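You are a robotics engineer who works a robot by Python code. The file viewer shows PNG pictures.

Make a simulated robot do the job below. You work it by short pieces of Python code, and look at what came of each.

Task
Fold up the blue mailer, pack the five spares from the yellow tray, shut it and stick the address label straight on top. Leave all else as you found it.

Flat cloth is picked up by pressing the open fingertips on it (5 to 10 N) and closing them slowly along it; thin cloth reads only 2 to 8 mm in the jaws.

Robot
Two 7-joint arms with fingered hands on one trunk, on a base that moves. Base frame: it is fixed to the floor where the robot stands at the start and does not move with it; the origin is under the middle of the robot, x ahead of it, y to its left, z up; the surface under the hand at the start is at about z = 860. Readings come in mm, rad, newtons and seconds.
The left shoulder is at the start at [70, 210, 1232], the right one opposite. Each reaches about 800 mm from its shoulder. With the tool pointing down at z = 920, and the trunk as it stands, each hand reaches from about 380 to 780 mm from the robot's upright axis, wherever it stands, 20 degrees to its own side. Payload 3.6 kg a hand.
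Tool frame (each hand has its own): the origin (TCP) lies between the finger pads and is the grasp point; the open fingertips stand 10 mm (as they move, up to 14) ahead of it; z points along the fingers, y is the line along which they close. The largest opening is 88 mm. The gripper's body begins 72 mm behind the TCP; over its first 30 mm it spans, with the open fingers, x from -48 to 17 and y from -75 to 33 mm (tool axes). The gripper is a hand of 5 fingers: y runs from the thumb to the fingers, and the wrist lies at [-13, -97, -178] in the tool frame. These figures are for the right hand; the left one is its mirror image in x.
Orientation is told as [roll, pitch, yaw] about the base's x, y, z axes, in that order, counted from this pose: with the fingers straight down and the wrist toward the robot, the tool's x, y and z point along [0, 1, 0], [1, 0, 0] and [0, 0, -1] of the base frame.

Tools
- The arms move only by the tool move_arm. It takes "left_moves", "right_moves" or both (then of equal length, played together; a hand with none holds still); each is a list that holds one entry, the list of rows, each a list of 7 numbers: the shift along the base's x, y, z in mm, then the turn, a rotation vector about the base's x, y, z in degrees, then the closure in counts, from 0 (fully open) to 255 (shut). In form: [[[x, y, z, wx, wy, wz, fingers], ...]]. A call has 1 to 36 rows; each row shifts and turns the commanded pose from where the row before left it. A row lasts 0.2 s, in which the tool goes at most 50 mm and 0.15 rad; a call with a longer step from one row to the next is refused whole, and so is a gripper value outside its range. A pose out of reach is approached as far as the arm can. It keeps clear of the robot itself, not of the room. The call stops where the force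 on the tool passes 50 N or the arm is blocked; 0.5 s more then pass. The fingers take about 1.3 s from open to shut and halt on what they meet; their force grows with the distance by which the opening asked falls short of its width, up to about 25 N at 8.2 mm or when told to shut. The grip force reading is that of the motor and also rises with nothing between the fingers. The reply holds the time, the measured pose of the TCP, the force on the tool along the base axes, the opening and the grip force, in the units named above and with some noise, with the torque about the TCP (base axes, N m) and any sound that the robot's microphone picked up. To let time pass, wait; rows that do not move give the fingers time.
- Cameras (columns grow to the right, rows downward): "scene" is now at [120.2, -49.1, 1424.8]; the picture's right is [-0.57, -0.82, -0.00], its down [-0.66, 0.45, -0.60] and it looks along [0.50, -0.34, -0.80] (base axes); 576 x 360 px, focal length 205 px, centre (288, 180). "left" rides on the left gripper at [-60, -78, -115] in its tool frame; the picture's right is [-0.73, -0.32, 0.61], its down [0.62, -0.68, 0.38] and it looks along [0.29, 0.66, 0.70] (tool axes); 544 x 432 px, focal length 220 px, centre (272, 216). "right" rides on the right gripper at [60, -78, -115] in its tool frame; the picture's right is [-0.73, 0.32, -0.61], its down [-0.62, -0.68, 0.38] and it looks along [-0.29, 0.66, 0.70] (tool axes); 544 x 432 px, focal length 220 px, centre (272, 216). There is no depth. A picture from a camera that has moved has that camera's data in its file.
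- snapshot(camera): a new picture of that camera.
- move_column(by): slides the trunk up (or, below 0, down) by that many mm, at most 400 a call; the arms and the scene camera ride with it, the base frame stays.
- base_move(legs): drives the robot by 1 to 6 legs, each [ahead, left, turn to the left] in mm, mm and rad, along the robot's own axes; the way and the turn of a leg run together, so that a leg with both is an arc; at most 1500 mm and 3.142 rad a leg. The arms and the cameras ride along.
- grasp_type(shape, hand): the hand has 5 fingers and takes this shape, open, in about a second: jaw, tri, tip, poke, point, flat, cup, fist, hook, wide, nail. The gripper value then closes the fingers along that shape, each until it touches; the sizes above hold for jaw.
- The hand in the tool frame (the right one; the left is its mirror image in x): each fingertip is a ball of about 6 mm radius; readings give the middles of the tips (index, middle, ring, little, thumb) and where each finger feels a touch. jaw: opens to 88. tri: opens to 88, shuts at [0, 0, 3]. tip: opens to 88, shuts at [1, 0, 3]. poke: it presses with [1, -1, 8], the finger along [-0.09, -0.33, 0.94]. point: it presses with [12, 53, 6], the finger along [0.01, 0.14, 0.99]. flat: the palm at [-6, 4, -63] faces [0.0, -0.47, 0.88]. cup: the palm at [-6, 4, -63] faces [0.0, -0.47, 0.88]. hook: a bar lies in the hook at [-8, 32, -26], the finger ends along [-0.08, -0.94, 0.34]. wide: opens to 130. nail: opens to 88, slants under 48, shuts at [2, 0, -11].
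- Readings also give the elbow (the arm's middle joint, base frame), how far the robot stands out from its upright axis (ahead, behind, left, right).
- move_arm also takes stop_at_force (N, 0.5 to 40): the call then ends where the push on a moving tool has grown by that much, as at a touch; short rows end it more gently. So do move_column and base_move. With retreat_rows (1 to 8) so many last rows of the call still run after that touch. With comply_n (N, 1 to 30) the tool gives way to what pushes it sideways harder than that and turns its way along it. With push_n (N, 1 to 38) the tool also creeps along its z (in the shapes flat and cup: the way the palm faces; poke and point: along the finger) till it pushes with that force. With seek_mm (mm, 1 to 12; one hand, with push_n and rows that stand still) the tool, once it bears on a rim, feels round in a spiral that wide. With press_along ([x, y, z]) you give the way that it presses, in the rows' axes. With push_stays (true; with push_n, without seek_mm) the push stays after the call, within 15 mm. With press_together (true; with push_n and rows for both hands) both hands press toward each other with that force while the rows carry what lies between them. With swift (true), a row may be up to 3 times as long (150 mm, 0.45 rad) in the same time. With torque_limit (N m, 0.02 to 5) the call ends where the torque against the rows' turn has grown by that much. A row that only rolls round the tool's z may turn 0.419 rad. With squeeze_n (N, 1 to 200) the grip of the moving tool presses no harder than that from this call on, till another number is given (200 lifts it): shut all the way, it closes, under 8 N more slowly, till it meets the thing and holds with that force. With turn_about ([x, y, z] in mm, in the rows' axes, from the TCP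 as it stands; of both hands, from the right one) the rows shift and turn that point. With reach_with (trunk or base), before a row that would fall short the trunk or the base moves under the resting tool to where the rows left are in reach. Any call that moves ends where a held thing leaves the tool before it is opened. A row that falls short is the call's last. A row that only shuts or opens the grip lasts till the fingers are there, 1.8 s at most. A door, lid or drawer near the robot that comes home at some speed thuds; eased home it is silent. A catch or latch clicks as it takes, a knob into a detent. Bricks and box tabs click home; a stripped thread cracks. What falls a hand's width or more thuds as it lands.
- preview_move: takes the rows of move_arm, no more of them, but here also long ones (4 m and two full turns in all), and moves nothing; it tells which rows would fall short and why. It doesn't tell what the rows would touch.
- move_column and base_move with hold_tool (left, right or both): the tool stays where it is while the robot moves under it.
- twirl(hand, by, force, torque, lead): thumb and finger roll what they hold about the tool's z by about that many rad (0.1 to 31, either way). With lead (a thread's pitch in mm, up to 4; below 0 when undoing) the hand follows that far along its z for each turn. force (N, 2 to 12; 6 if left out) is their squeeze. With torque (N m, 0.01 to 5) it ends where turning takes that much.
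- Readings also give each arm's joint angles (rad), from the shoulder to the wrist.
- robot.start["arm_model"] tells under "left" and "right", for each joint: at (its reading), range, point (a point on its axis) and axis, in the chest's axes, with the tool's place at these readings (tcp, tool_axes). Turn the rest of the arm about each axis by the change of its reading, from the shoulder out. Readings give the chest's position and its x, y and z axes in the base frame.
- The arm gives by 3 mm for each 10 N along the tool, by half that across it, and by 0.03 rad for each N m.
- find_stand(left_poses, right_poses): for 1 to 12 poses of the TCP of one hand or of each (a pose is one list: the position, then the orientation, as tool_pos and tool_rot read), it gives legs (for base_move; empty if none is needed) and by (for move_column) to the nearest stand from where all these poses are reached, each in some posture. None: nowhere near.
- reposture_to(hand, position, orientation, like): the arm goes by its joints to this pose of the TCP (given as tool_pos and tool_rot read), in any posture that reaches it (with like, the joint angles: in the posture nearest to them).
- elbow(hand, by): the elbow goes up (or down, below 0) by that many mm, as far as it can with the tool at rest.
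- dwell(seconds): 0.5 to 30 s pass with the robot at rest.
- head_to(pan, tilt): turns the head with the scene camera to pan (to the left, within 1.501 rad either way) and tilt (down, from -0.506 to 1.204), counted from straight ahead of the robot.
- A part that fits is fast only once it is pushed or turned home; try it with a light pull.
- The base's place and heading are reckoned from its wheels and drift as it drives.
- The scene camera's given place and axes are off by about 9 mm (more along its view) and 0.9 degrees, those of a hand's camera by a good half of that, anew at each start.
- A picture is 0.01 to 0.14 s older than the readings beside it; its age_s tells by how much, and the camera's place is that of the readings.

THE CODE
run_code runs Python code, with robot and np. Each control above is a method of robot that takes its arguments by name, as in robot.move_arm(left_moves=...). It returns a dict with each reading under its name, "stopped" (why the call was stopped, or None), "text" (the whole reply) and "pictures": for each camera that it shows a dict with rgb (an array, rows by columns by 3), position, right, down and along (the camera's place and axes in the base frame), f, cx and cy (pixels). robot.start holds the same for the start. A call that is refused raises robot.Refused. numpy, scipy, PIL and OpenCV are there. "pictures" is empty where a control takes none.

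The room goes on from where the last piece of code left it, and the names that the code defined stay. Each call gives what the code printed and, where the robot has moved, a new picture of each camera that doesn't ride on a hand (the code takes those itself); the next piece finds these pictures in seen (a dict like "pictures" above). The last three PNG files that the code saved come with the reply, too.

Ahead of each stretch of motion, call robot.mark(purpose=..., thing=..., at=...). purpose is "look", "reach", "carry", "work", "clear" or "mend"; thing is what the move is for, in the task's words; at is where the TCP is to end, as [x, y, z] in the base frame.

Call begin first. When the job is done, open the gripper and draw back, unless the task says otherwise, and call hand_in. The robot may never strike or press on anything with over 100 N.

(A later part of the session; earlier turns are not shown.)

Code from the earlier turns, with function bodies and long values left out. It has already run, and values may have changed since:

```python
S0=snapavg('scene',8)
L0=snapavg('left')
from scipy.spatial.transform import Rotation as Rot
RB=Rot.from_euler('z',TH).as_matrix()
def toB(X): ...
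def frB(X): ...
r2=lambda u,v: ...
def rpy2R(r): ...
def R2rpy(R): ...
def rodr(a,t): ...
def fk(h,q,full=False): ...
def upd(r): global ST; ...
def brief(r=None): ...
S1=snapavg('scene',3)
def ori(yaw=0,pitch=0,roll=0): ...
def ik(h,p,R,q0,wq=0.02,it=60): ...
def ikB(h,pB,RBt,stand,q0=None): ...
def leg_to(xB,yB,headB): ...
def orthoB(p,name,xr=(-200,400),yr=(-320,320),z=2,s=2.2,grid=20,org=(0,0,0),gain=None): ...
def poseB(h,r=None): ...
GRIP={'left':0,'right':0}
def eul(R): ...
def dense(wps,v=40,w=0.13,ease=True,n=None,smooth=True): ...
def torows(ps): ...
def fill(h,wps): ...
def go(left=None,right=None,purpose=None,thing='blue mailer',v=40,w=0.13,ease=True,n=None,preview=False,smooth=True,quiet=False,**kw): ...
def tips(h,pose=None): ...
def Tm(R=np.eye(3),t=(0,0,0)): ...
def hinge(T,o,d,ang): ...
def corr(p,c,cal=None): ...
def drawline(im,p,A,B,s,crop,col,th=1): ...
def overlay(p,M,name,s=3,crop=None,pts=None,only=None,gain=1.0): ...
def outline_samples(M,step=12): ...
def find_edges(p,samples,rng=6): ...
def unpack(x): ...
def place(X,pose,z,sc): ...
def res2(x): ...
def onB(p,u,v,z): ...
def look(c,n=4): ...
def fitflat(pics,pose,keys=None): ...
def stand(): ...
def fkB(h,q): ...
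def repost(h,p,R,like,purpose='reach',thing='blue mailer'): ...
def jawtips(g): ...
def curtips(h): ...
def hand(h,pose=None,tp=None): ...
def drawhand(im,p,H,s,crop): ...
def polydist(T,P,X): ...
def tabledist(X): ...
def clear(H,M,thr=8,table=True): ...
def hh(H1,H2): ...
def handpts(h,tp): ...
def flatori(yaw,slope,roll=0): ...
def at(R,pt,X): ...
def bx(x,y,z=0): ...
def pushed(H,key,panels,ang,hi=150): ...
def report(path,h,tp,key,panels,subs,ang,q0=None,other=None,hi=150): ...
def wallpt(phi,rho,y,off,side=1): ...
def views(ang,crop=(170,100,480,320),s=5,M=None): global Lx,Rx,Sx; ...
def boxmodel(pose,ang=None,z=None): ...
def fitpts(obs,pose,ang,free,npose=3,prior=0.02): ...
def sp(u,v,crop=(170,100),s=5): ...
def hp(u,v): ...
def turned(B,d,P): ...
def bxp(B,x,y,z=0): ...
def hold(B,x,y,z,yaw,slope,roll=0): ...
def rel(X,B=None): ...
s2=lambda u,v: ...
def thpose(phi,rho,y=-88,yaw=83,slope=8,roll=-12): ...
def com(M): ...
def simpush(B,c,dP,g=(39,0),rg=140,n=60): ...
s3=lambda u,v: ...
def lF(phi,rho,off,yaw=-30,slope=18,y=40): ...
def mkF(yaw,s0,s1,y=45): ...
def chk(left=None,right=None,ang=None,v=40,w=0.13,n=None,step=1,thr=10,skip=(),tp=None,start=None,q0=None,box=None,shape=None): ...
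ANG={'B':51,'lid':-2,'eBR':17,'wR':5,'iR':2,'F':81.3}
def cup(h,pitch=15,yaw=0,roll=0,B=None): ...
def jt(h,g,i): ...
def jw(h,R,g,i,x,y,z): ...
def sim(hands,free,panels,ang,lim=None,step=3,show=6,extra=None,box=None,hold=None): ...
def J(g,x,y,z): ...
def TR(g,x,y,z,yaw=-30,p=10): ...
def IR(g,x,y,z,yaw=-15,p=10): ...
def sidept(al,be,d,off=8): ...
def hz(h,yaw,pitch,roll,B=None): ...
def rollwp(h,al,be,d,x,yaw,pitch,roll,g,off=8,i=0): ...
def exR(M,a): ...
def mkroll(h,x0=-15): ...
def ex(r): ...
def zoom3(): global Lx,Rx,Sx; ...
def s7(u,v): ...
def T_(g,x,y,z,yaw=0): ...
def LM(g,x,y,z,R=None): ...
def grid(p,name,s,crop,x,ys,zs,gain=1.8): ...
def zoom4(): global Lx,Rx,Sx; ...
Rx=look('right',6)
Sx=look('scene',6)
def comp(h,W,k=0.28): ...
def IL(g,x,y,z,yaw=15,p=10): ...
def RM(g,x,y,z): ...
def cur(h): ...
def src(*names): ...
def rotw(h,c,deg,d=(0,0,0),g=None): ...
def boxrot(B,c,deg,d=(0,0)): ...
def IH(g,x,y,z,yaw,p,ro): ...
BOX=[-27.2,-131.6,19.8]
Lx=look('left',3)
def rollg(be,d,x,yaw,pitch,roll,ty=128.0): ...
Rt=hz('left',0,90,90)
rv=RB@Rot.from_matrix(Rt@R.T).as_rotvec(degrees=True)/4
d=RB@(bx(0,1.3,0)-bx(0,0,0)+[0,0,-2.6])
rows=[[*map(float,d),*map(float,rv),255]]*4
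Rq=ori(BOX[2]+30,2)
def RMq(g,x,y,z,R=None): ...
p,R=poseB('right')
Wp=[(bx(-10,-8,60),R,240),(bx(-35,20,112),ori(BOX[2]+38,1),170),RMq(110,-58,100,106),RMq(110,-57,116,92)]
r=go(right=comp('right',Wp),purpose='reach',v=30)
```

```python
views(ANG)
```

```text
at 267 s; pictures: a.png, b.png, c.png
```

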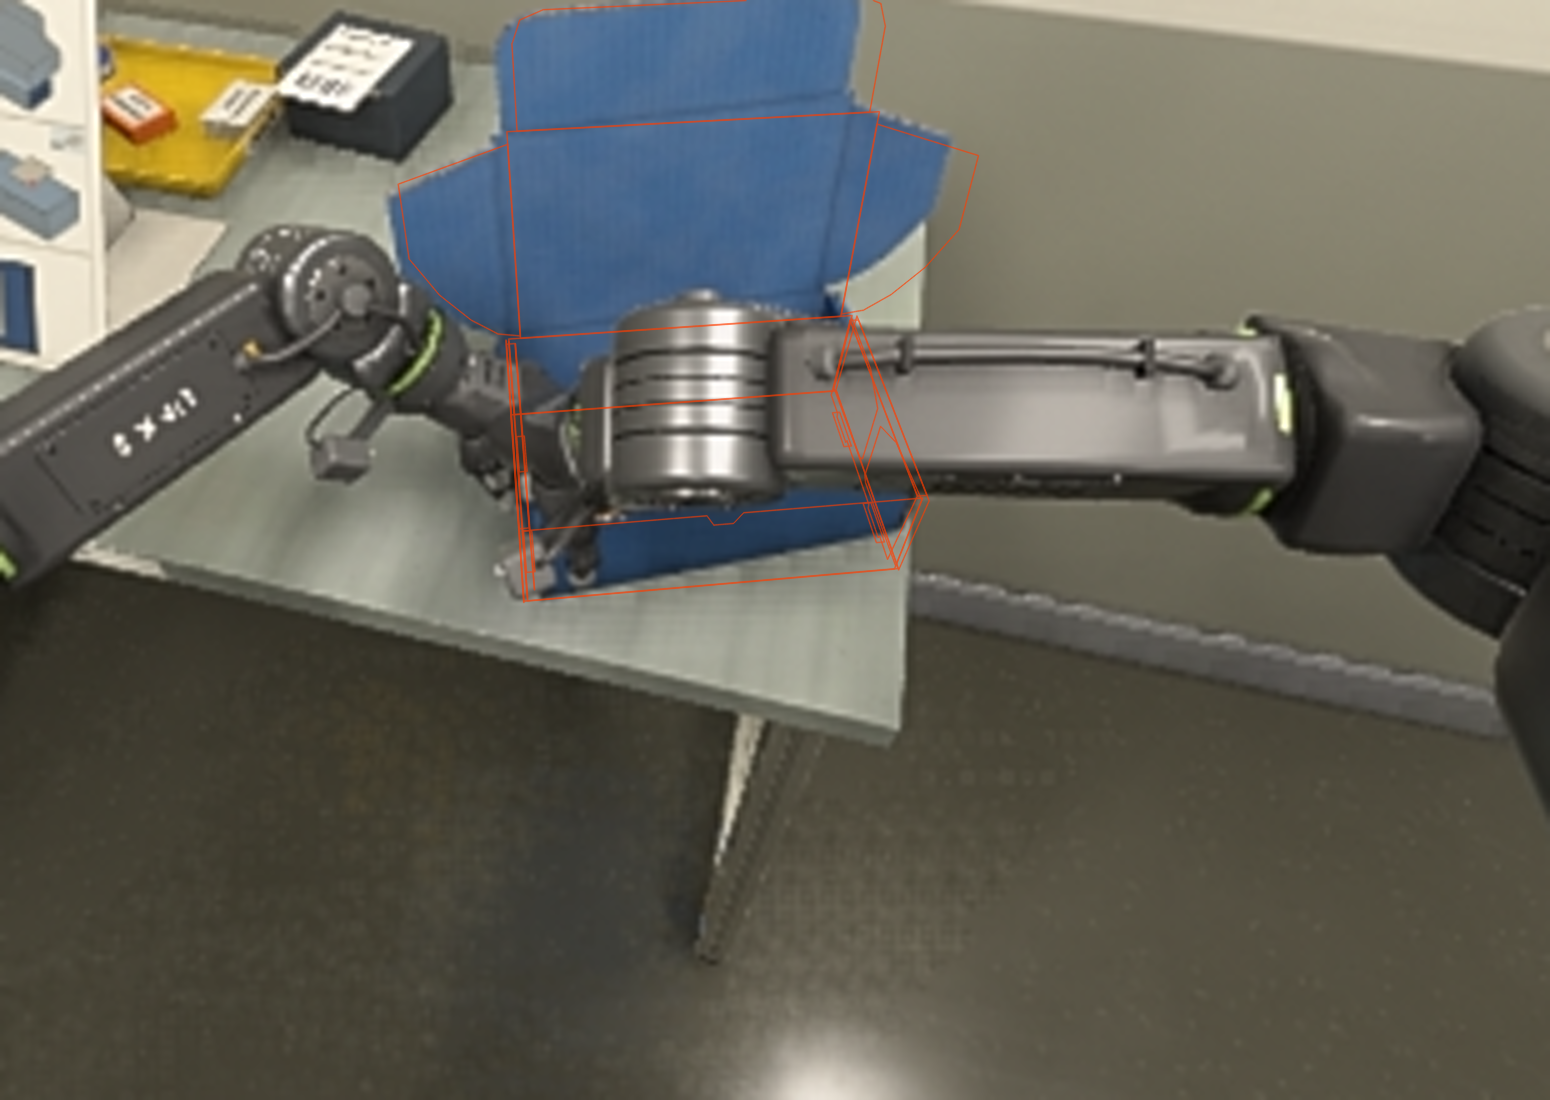

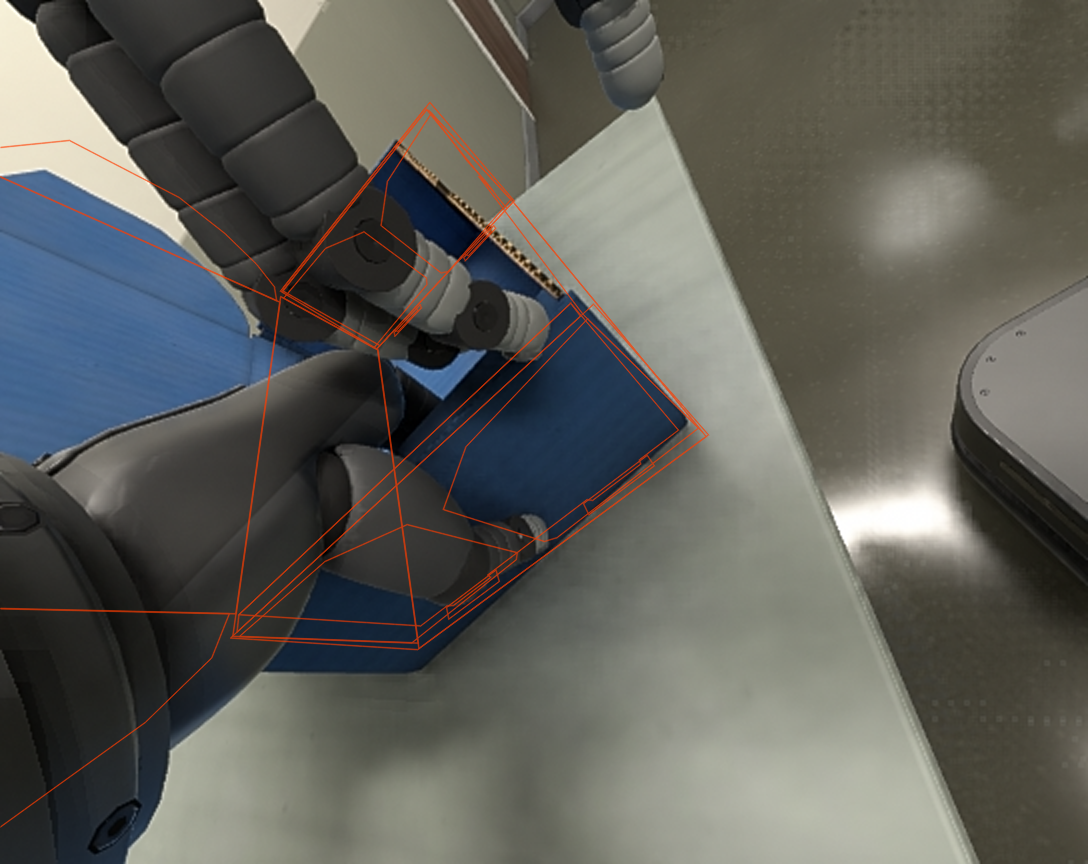

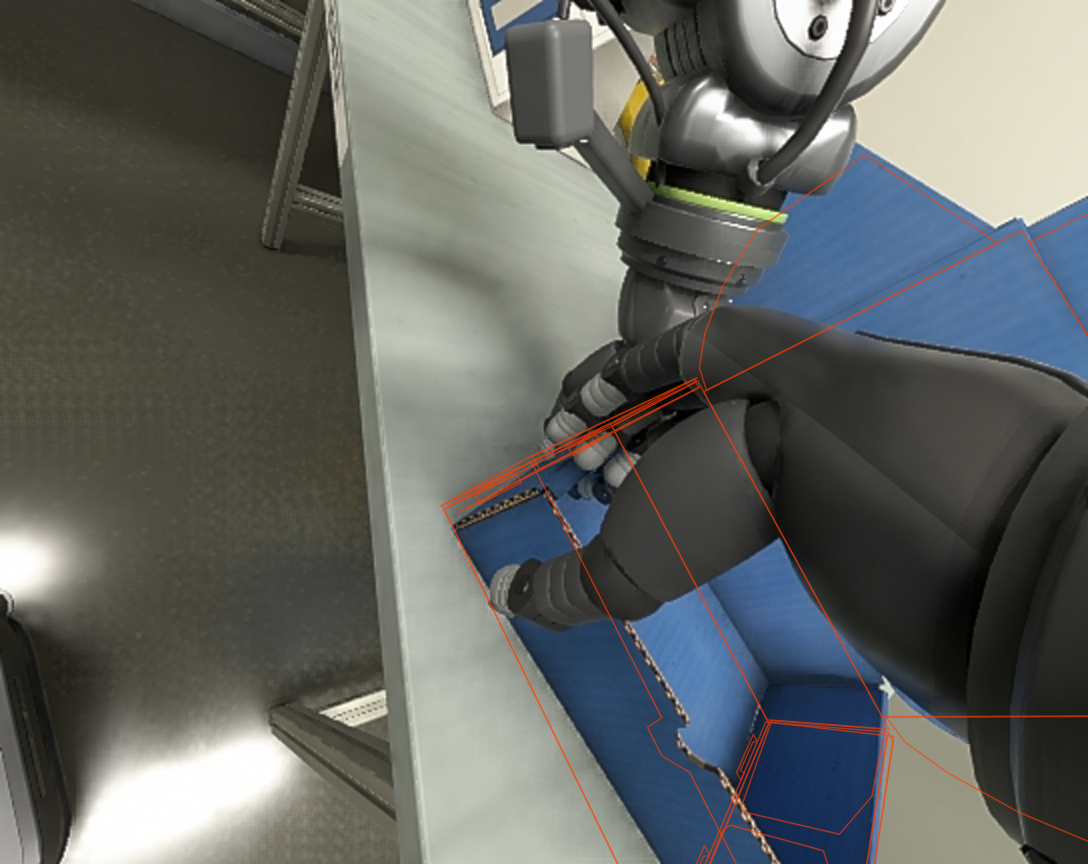

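```python
obs=[(Sx,'lid',1,sp(494,135)),(Sx,'lid',2,sp(854,92)),(Sx,'base',2,sp(900,531)),
(Lx,'base',3,hp(687,421)),(Lx,'base',0,hp(420,670)),(Rx,'base',3,hp(452,527)),(Rx,'F',(66,0),hp(692,752)),(Rx,'base',1,hp(765,683))]
po,an=fitpts(obs,[BOX[0]+12,BOX[1],BOX[2]+6],ANG,['lid','F'])
BOX=po[:3];ANG.update(an)
print(np.array([rel(t) for t in tips('right')]).round(1));print(np.array([rel(t) for t in tips('left')]).round(1))
overlay(Lx,boxmodel(BOX,ANG),'b.png',6,(190,110,360,250),only=['sL','F'],pts=[bx(-57,y,77.5) for y in (112,115,118,121)],gain=1.5)
overlay(Rx,boxmodel(BOX,ANG),'c.png',7,(210,180,350,300),only=['sL','F'],pts=[bx(-57,y,77.5) for y in (112,115,118,121)],gain=1.5)
```

```text
pose [ -12.5 -127.1   26.8    0.     0.     0. ] {'B': 87.5, 'lid': -2.8, 'eBR': 90.0, 'wR': 5.0, 'iR': 92.0, 'F': 85.0, 'eBL': 90.0, 'eFR': 90.0, 'R': 90.0, 'sR': 88.0, 'eFL': 90.0, 'L': 90.5, 'sL': 88.0, 'iL': 91.0} res [1.  0.5 0.7 1.4 1.8 2.  7.4 4.8]
[[ -64.7  134.8   87.2]
 [ -58.8  121.1   87.8]
 [ -54.1  109.5   90.4]
 [ -46.7   99.1  100.6]
 [-120.2  105.7   89.8]]
[[-14.3 109.   19.2]
 [ -4.8 107.9  19.5]
 [ 10.9 107.   22. ]
 [ 21.3 105.2  31.8]
 [-11.1 125.1  20.2]]
at 267 s; pictures: b.png, c.png
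```

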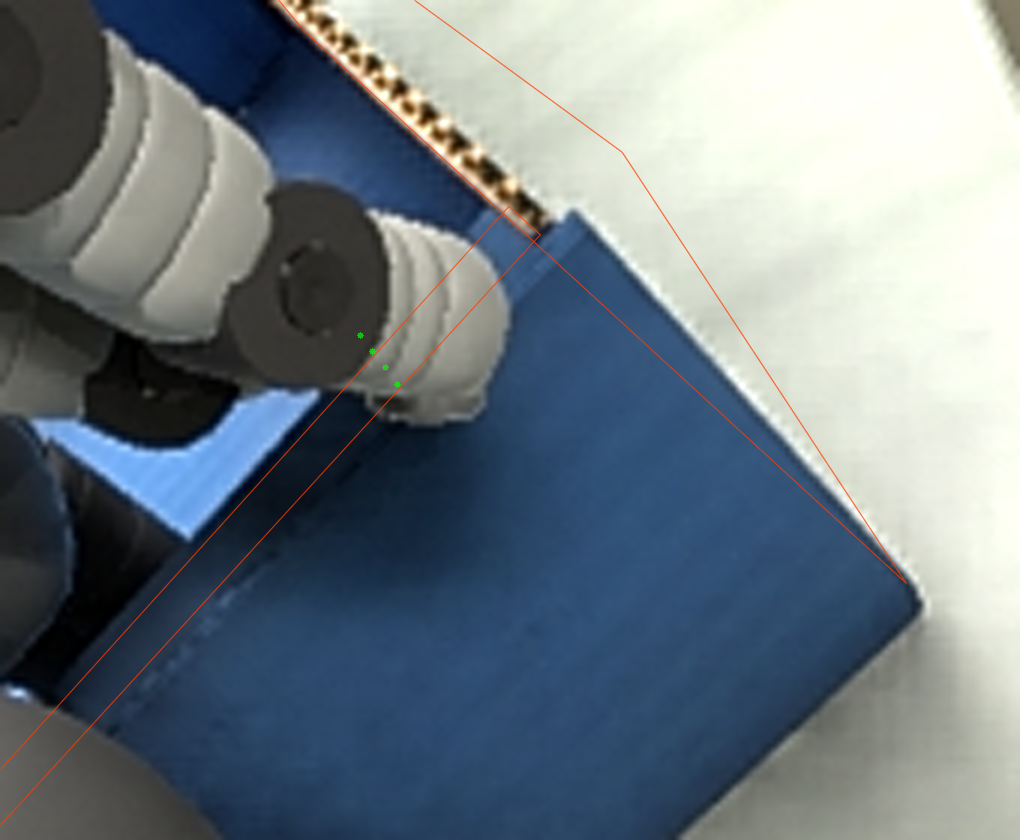

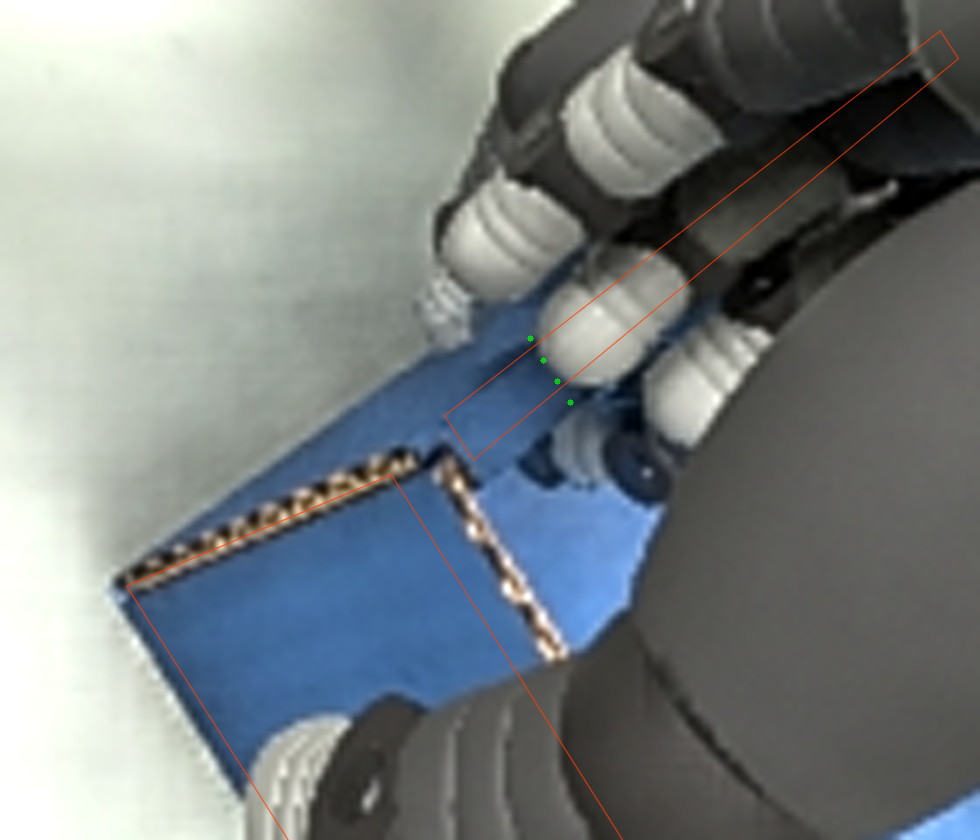

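```python
ANG.update(F=92,lid=-4)
p,R=poseB('right');tm=tips('right')[1]
r=go(right=[(p+bx(-55,116,86.5)-tm,R,110)],purpose='work',v=14,n=2,quiet=True)
print(rel(tips('right')[1]).round(1),r['stopped'])
r=upd(robot.move_arm(right_moves=[[[0,0,0,0,0,0,110]]*9],push_n=32,press_along=[0,0,-1]));brief(r);ex(r)
print(np.array([rel(t) for t in tips('right')]).round(1));print(np.array([rel(t) for t in tips('left')]).round(1))
```

```text
[-55.6 116.5  87.1] None
t 269.8 stopped None
left B [-77.  -25.3  24.6] rot [ 0.005 -0.007 -1.432] F [4.9 1.7 0.3] gap 9.6 gf 25.3 q [ 0.92  0.44 -1.05  1.35 -1.72  1.13  2.32]
right B [-138.2  -63.5   85.9] rot [-0.01  -0.009  0.653] F [ 1.  -1.2 32.8] gap 50.3 gf 0.0 q [ 1.28  0.5  -1.61  1.97  0.72 -1.11  0.99]
['left_mean force: [3.82, -0.14, 0.32]', 'left_touch: [[-8.2, 9.4, 3.2], [8.9, 6.9, 2.0], [23.3, 5.8, 0.1], -, [0.1, -0.6, 0.1]]', 'right_mean force: [1.77, 0.07, 21.16]', 'right_touch: [-, [-10.2, 25.7, 7.8], -, -, -]', "right joints allow a turn about the tool's z of: [1.571, -2.094]", 'heard: click, click']
[[ -57.   130.    79. ]
 [ -53.7  116.9   80. ]
 [ -46.5  104.7   82.6]
 [ -39.6   94.3   93. ]
 [-112.6  101.    79.1]]
[[-20.4 109.4  18. ]
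 [ -3.  108.4  19.1]
 [  9.6 107.   21. ]
 [ 21.7 105.6  31.3]
 [-11.6 124.9  20.1]]
at 270 s; pictures: scene
```

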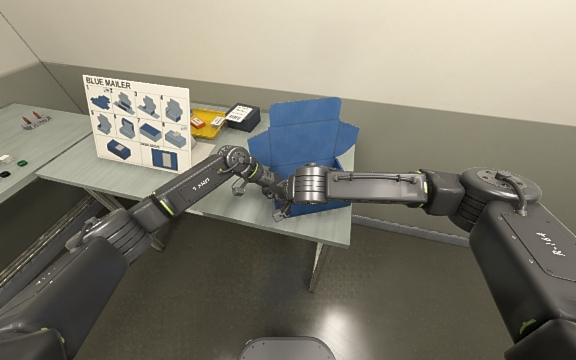

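```python
print(r['text']);print(stand());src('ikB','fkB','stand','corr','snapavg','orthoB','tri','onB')
print(robot.start['arm_model']['right'])
Sx=look('scene',8);overlay(Sx,None,'a.png',3)
```

```text
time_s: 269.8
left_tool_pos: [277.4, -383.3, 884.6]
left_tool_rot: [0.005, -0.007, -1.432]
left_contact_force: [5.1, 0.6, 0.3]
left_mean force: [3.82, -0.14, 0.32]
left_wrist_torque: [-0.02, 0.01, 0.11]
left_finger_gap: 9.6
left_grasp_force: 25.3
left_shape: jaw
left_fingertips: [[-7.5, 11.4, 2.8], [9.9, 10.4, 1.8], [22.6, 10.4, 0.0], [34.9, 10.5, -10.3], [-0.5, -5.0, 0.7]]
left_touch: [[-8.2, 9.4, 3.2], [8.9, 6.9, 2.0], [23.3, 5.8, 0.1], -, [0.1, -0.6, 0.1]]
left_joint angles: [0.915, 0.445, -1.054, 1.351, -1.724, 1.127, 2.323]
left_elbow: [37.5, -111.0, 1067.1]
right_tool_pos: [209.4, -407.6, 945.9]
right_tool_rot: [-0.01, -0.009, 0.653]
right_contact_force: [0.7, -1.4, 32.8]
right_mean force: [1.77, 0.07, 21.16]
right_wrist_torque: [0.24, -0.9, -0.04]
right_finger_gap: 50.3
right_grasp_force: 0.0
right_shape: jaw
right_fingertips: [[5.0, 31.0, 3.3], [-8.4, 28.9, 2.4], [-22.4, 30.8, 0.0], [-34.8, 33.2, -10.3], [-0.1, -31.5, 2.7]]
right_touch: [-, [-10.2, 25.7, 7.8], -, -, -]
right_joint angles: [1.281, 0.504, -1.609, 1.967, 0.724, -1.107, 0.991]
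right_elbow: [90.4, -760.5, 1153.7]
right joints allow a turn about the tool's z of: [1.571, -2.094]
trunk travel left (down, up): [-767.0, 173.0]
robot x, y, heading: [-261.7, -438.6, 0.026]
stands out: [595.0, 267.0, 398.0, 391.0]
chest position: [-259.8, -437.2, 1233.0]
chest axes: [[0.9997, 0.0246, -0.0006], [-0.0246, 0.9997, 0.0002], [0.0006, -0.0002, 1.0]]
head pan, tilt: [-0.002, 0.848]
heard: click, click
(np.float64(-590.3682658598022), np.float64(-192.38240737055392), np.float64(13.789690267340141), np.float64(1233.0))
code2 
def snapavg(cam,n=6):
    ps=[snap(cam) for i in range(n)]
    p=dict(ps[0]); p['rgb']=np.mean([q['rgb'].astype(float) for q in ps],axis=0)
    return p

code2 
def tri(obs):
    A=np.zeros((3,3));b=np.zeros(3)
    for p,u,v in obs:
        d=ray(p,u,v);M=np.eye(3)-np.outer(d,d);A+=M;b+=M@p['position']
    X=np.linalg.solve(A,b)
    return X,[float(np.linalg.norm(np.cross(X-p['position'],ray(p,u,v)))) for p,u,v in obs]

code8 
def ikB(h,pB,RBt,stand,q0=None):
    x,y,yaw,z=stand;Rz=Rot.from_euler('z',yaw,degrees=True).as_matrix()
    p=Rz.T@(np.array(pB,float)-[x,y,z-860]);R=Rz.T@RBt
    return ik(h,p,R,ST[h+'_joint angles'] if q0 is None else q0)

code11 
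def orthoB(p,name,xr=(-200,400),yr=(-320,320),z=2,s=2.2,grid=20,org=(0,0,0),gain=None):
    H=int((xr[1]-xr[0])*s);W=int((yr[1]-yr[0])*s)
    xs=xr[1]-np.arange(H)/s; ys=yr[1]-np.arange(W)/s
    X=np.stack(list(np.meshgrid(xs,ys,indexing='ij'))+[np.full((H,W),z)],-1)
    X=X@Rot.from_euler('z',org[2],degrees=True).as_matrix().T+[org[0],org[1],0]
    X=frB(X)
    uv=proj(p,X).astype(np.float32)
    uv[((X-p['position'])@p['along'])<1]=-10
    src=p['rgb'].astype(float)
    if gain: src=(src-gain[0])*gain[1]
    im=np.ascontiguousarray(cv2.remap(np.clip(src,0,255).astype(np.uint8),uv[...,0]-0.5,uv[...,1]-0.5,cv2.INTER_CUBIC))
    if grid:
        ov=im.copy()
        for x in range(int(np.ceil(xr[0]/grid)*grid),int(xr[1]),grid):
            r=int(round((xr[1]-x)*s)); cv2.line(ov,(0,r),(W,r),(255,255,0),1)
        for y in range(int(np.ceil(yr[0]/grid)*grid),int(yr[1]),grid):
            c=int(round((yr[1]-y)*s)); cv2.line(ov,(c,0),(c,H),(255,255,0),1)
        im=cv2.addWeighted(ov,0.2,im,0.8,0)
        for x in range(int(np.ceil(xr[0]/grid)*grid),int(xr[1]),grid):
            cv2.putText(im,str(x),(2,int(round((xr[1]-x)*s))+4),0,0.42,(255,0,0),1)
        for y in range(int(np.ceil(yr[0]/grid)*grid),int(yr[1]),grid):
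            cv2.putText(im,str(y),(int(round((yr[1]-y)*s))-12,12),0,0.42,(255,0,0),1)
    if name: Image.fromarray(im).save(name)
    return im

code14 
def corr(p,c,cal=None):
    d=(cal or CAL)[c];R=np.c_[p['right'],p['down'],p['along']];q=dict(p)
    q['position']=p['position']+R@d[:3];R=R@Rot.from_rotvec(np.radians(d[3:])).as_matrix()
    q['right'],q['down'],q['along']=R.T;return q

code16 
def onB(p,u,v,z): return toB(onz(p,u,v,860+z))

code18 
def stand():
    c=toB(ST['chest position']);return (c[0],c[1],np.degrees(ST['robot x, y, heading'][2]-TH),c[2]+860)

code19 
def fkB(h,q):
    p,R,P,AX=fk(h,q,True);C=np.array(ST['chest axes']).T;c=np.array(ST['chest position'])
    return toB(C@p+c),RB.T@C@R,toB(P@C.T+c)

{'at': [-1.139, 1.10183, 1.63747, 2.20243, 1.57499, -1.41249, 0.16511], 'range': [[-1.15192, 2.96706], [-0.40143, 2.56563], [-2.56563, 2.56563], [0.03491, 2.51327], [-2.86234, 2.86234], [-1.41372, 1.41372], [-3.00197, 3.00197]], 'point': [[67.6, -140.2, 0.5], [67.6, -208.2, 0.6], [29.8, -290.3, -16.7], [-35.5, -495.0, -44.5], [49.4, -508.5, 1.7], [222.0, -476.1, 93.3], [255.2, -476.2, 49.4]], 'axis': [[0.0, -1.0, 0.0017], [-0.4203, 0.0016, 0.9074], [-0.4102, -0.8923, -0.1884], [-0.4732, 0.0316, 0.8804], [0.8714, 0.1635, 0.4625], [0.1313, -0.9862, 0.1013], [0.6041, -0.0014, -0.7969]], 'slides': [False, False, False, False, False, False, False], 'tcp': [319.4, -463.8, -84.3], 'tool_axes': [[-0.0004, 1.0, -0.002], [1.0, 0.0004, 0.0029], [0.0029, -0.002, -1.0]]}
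at 270 s; pictures: a.png
```

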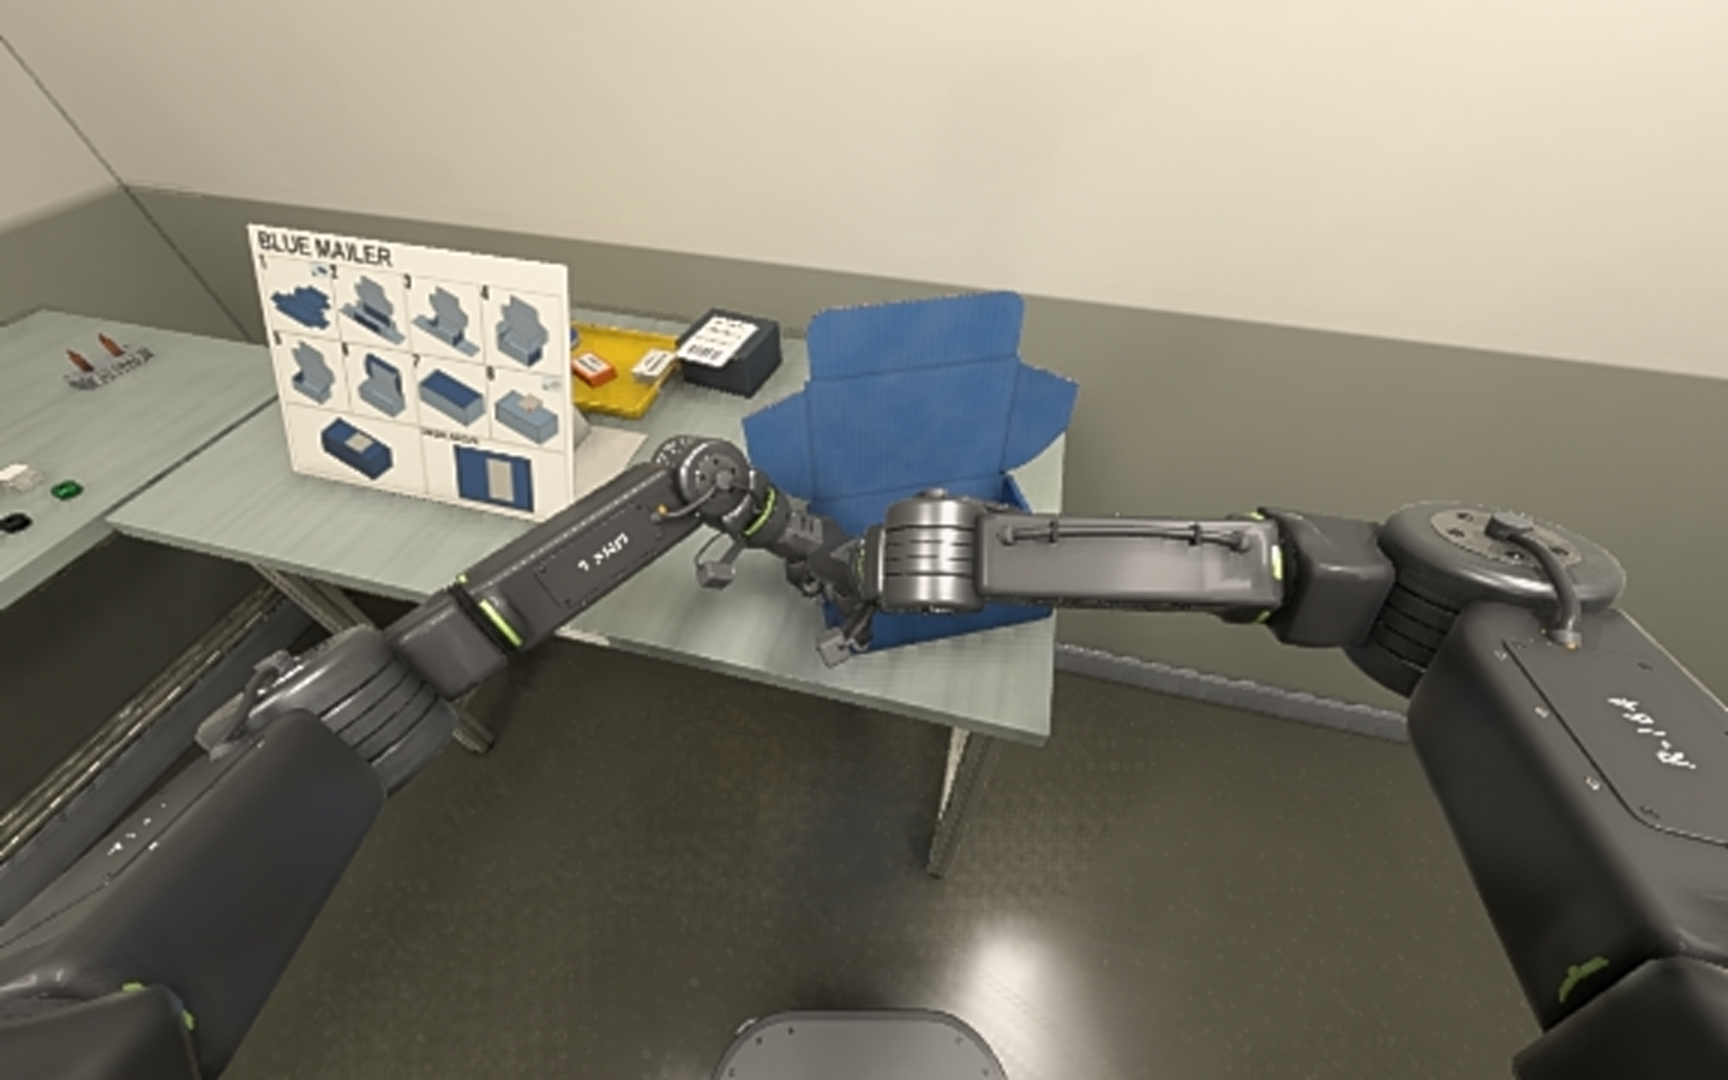

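```python
pics={k:v for k,v in globals().items() if isinstance(v,dict) and 'rgb' in v and 'along' in v}
for k,v in pics.items(): print(k,v['rgb'].shape[:2],np.round(toB(v['position'])).tolist(),np.round(np.array(v['along'])@RB,2).tolist())
print([ (k,v) for k,v in robot.start.items() if k not in('pictures','arm_model','text')])
```

```text
S (360, 576) [-302.0, 268.0, 565.0] [0.56, -0.23, -0.8]
L (432, 544) [72.0, 286.0, 399.0] [0.58, 0.42, -0.7]
S0 (360, 576) [-302.0, 268.0, 565.0] [0.56, -0.23, -0.8]
L0 (432, 544) [72.0, 286.0, 399.0] [0.58, 0.42, -0.7]
S1 (360, 576) [-353.0, 216.0, 571.0] [0.18, -0.63, -0.75]
S2 (360, 576) [-451.0, -195.0, 571.0] [0.66, -0.0, -0.75]
L2 (432, 544) [-101.0, -302.0, 398.0] [0.66, 0.29, -0.7]
R2 (432, 544) [-347.0, -602.0, 400.0] [0.65, -0.29, -0.7]
S3 (360, 576) [-452.0, -195.0, 572.0] [0.66, -0.0, -0.75]
L3 (432, 544) [-121.0, 119.0, 78.0] [0.67, -0.67, -0.32]
L4 (432, 544) [-120.0, 120.0, 57.0] [0.67, -0.67, -0.32]
Sc (360, 576) [-445.0, -196.0, 572.0] [0.66, -0.01, -0.75]
Lc (432, 544) [-105.0, -312.0, 403.0] [0.65, 0.28, -0.71]
S5 (360, 576) [-445.0, -196.0, 572.0] [0.66, -0.01, -0.75]
L5 (432, 544) [-242.0, -64.0, 56.0] [0.67, -0.66, -0.33]
S6 (360, 576) [-445.0, -195.0, 571.0] [0.66, -0.01, -0.75]
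R6r (432, 544) [-278.0, -430.0, -6.0] [0.88, 0.36, 0.3]
R6 (432, 544) [-211.0, -343.0, -21.0] [0.88, 0.36, 0.31]
L6 (432, 544) [-242.0, -64.0, 55.0] [0.67, -0.66, -0.33]
S7 (360, 576) [-445.0, -196.0, 571.0] [0.66, -0.0, -0.75]
L7 (432, 544) [-240.0, -62.0, 57.0] [0.67, -0.66, -0.34]
R7 (432, 544) [-224.0, -603.0, 2.0] [0.81, 0.58, 0.06]
Sx (360, 576) [-450.0, -160.0, 571.0] [0.64, 0.15, -0.75]
Lx (432, 544) [-170.0, 31.0, 145.0] [0.49, -0.52, -0.7]
Rx (432, 544) [-241.0, -88.0, 209.0] [0.63, 0.3, -0.72]
S_a (360, 576) [-450.0, -160.0, 570.0] [0.64, 0.15, -0.75]
R_a (432, 544) [2.0, -269.0, 130.0] [0.68, 0.61, -0.4]
[('stopped', None), ('time_s', 0.0), ('left_tool_pos', [566.4, -50.8, 1144.2]), ('left_tool_rot', [0.0, 0.002, -0.002]), ('left_contact_force', [-0.9, -0.3, 0.2]), ('left_wrist_torque', [0.03, 0.01, 0.03]), ('left_finger_gap', 87.6), ('left_grasp_force', 0.1), ('left_shape', 'jaw'), ('left_fingertips', [[-5.1, 48.5, 1.8], [8.4, 50.5, 3.1], [23.2, 49.3, -1.1], [35.7, 47.9, -15.9], [0.2, -49.7, 1.1]]), ('left_joint angles', [1.857, 0.187, -1.648, 1.506, 1.222, -1.412, 1.363]), ('left_elbow', [364.2, 239.1, 1320.0]), ('right_tool_pos', [323.6, -468.5, 1145.2]), ('right_tool_rot', [0.002, 0.001, 0.001]), ('right_contact_force', [0.7, -0.2, -0.3]), ('right_wrist_torque', [0.02, -0.01, 0.01]), ('right_finger_gap', 87.7), ('right_grasp_force', 0.0), ('right_shape', 'jaw'), ('right_fingertips', [[5.7, 48.7, 2.1], [-9.4, 50.1, 2.3], [-23.4, 50.5, -0.7], [-35.8, 47.0, -15.9], [-0.4, -49.5, 0.9]]), ('right_joint angles', [-1.14, 1.101, 1.637, 2.203, 1.574, -1.412, 0.166]), ('right_elbow', [-31.5, -499.0, 1189.0]), ('trunk travel left (down, up)', [-768.0, 172.0]), ('robot x, y, heading', [2.3, -3.1, 0.001]), ('stands out', [631.0, 267.0, 296.0, 558.0]), ('chest position',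 [2.5, -2.2, 1231.8]), ('chest axes', [[1.0, 0.0, -0.002], [0.0, 1.0, 0.0017], [0.002, -0.0017, 1.0]]), ('head pan, tilt', [-0.606, 0.922])]
at 270 s; pictures: none, as the robot has not moved
```

```python
overlay(L0,None,'a.png',3);overlay(S0,None,'b.png',3);overlay(S1,None,'c.png',3)
```

```text
at 270 s; pictures: a.png, b.png, c.png
```

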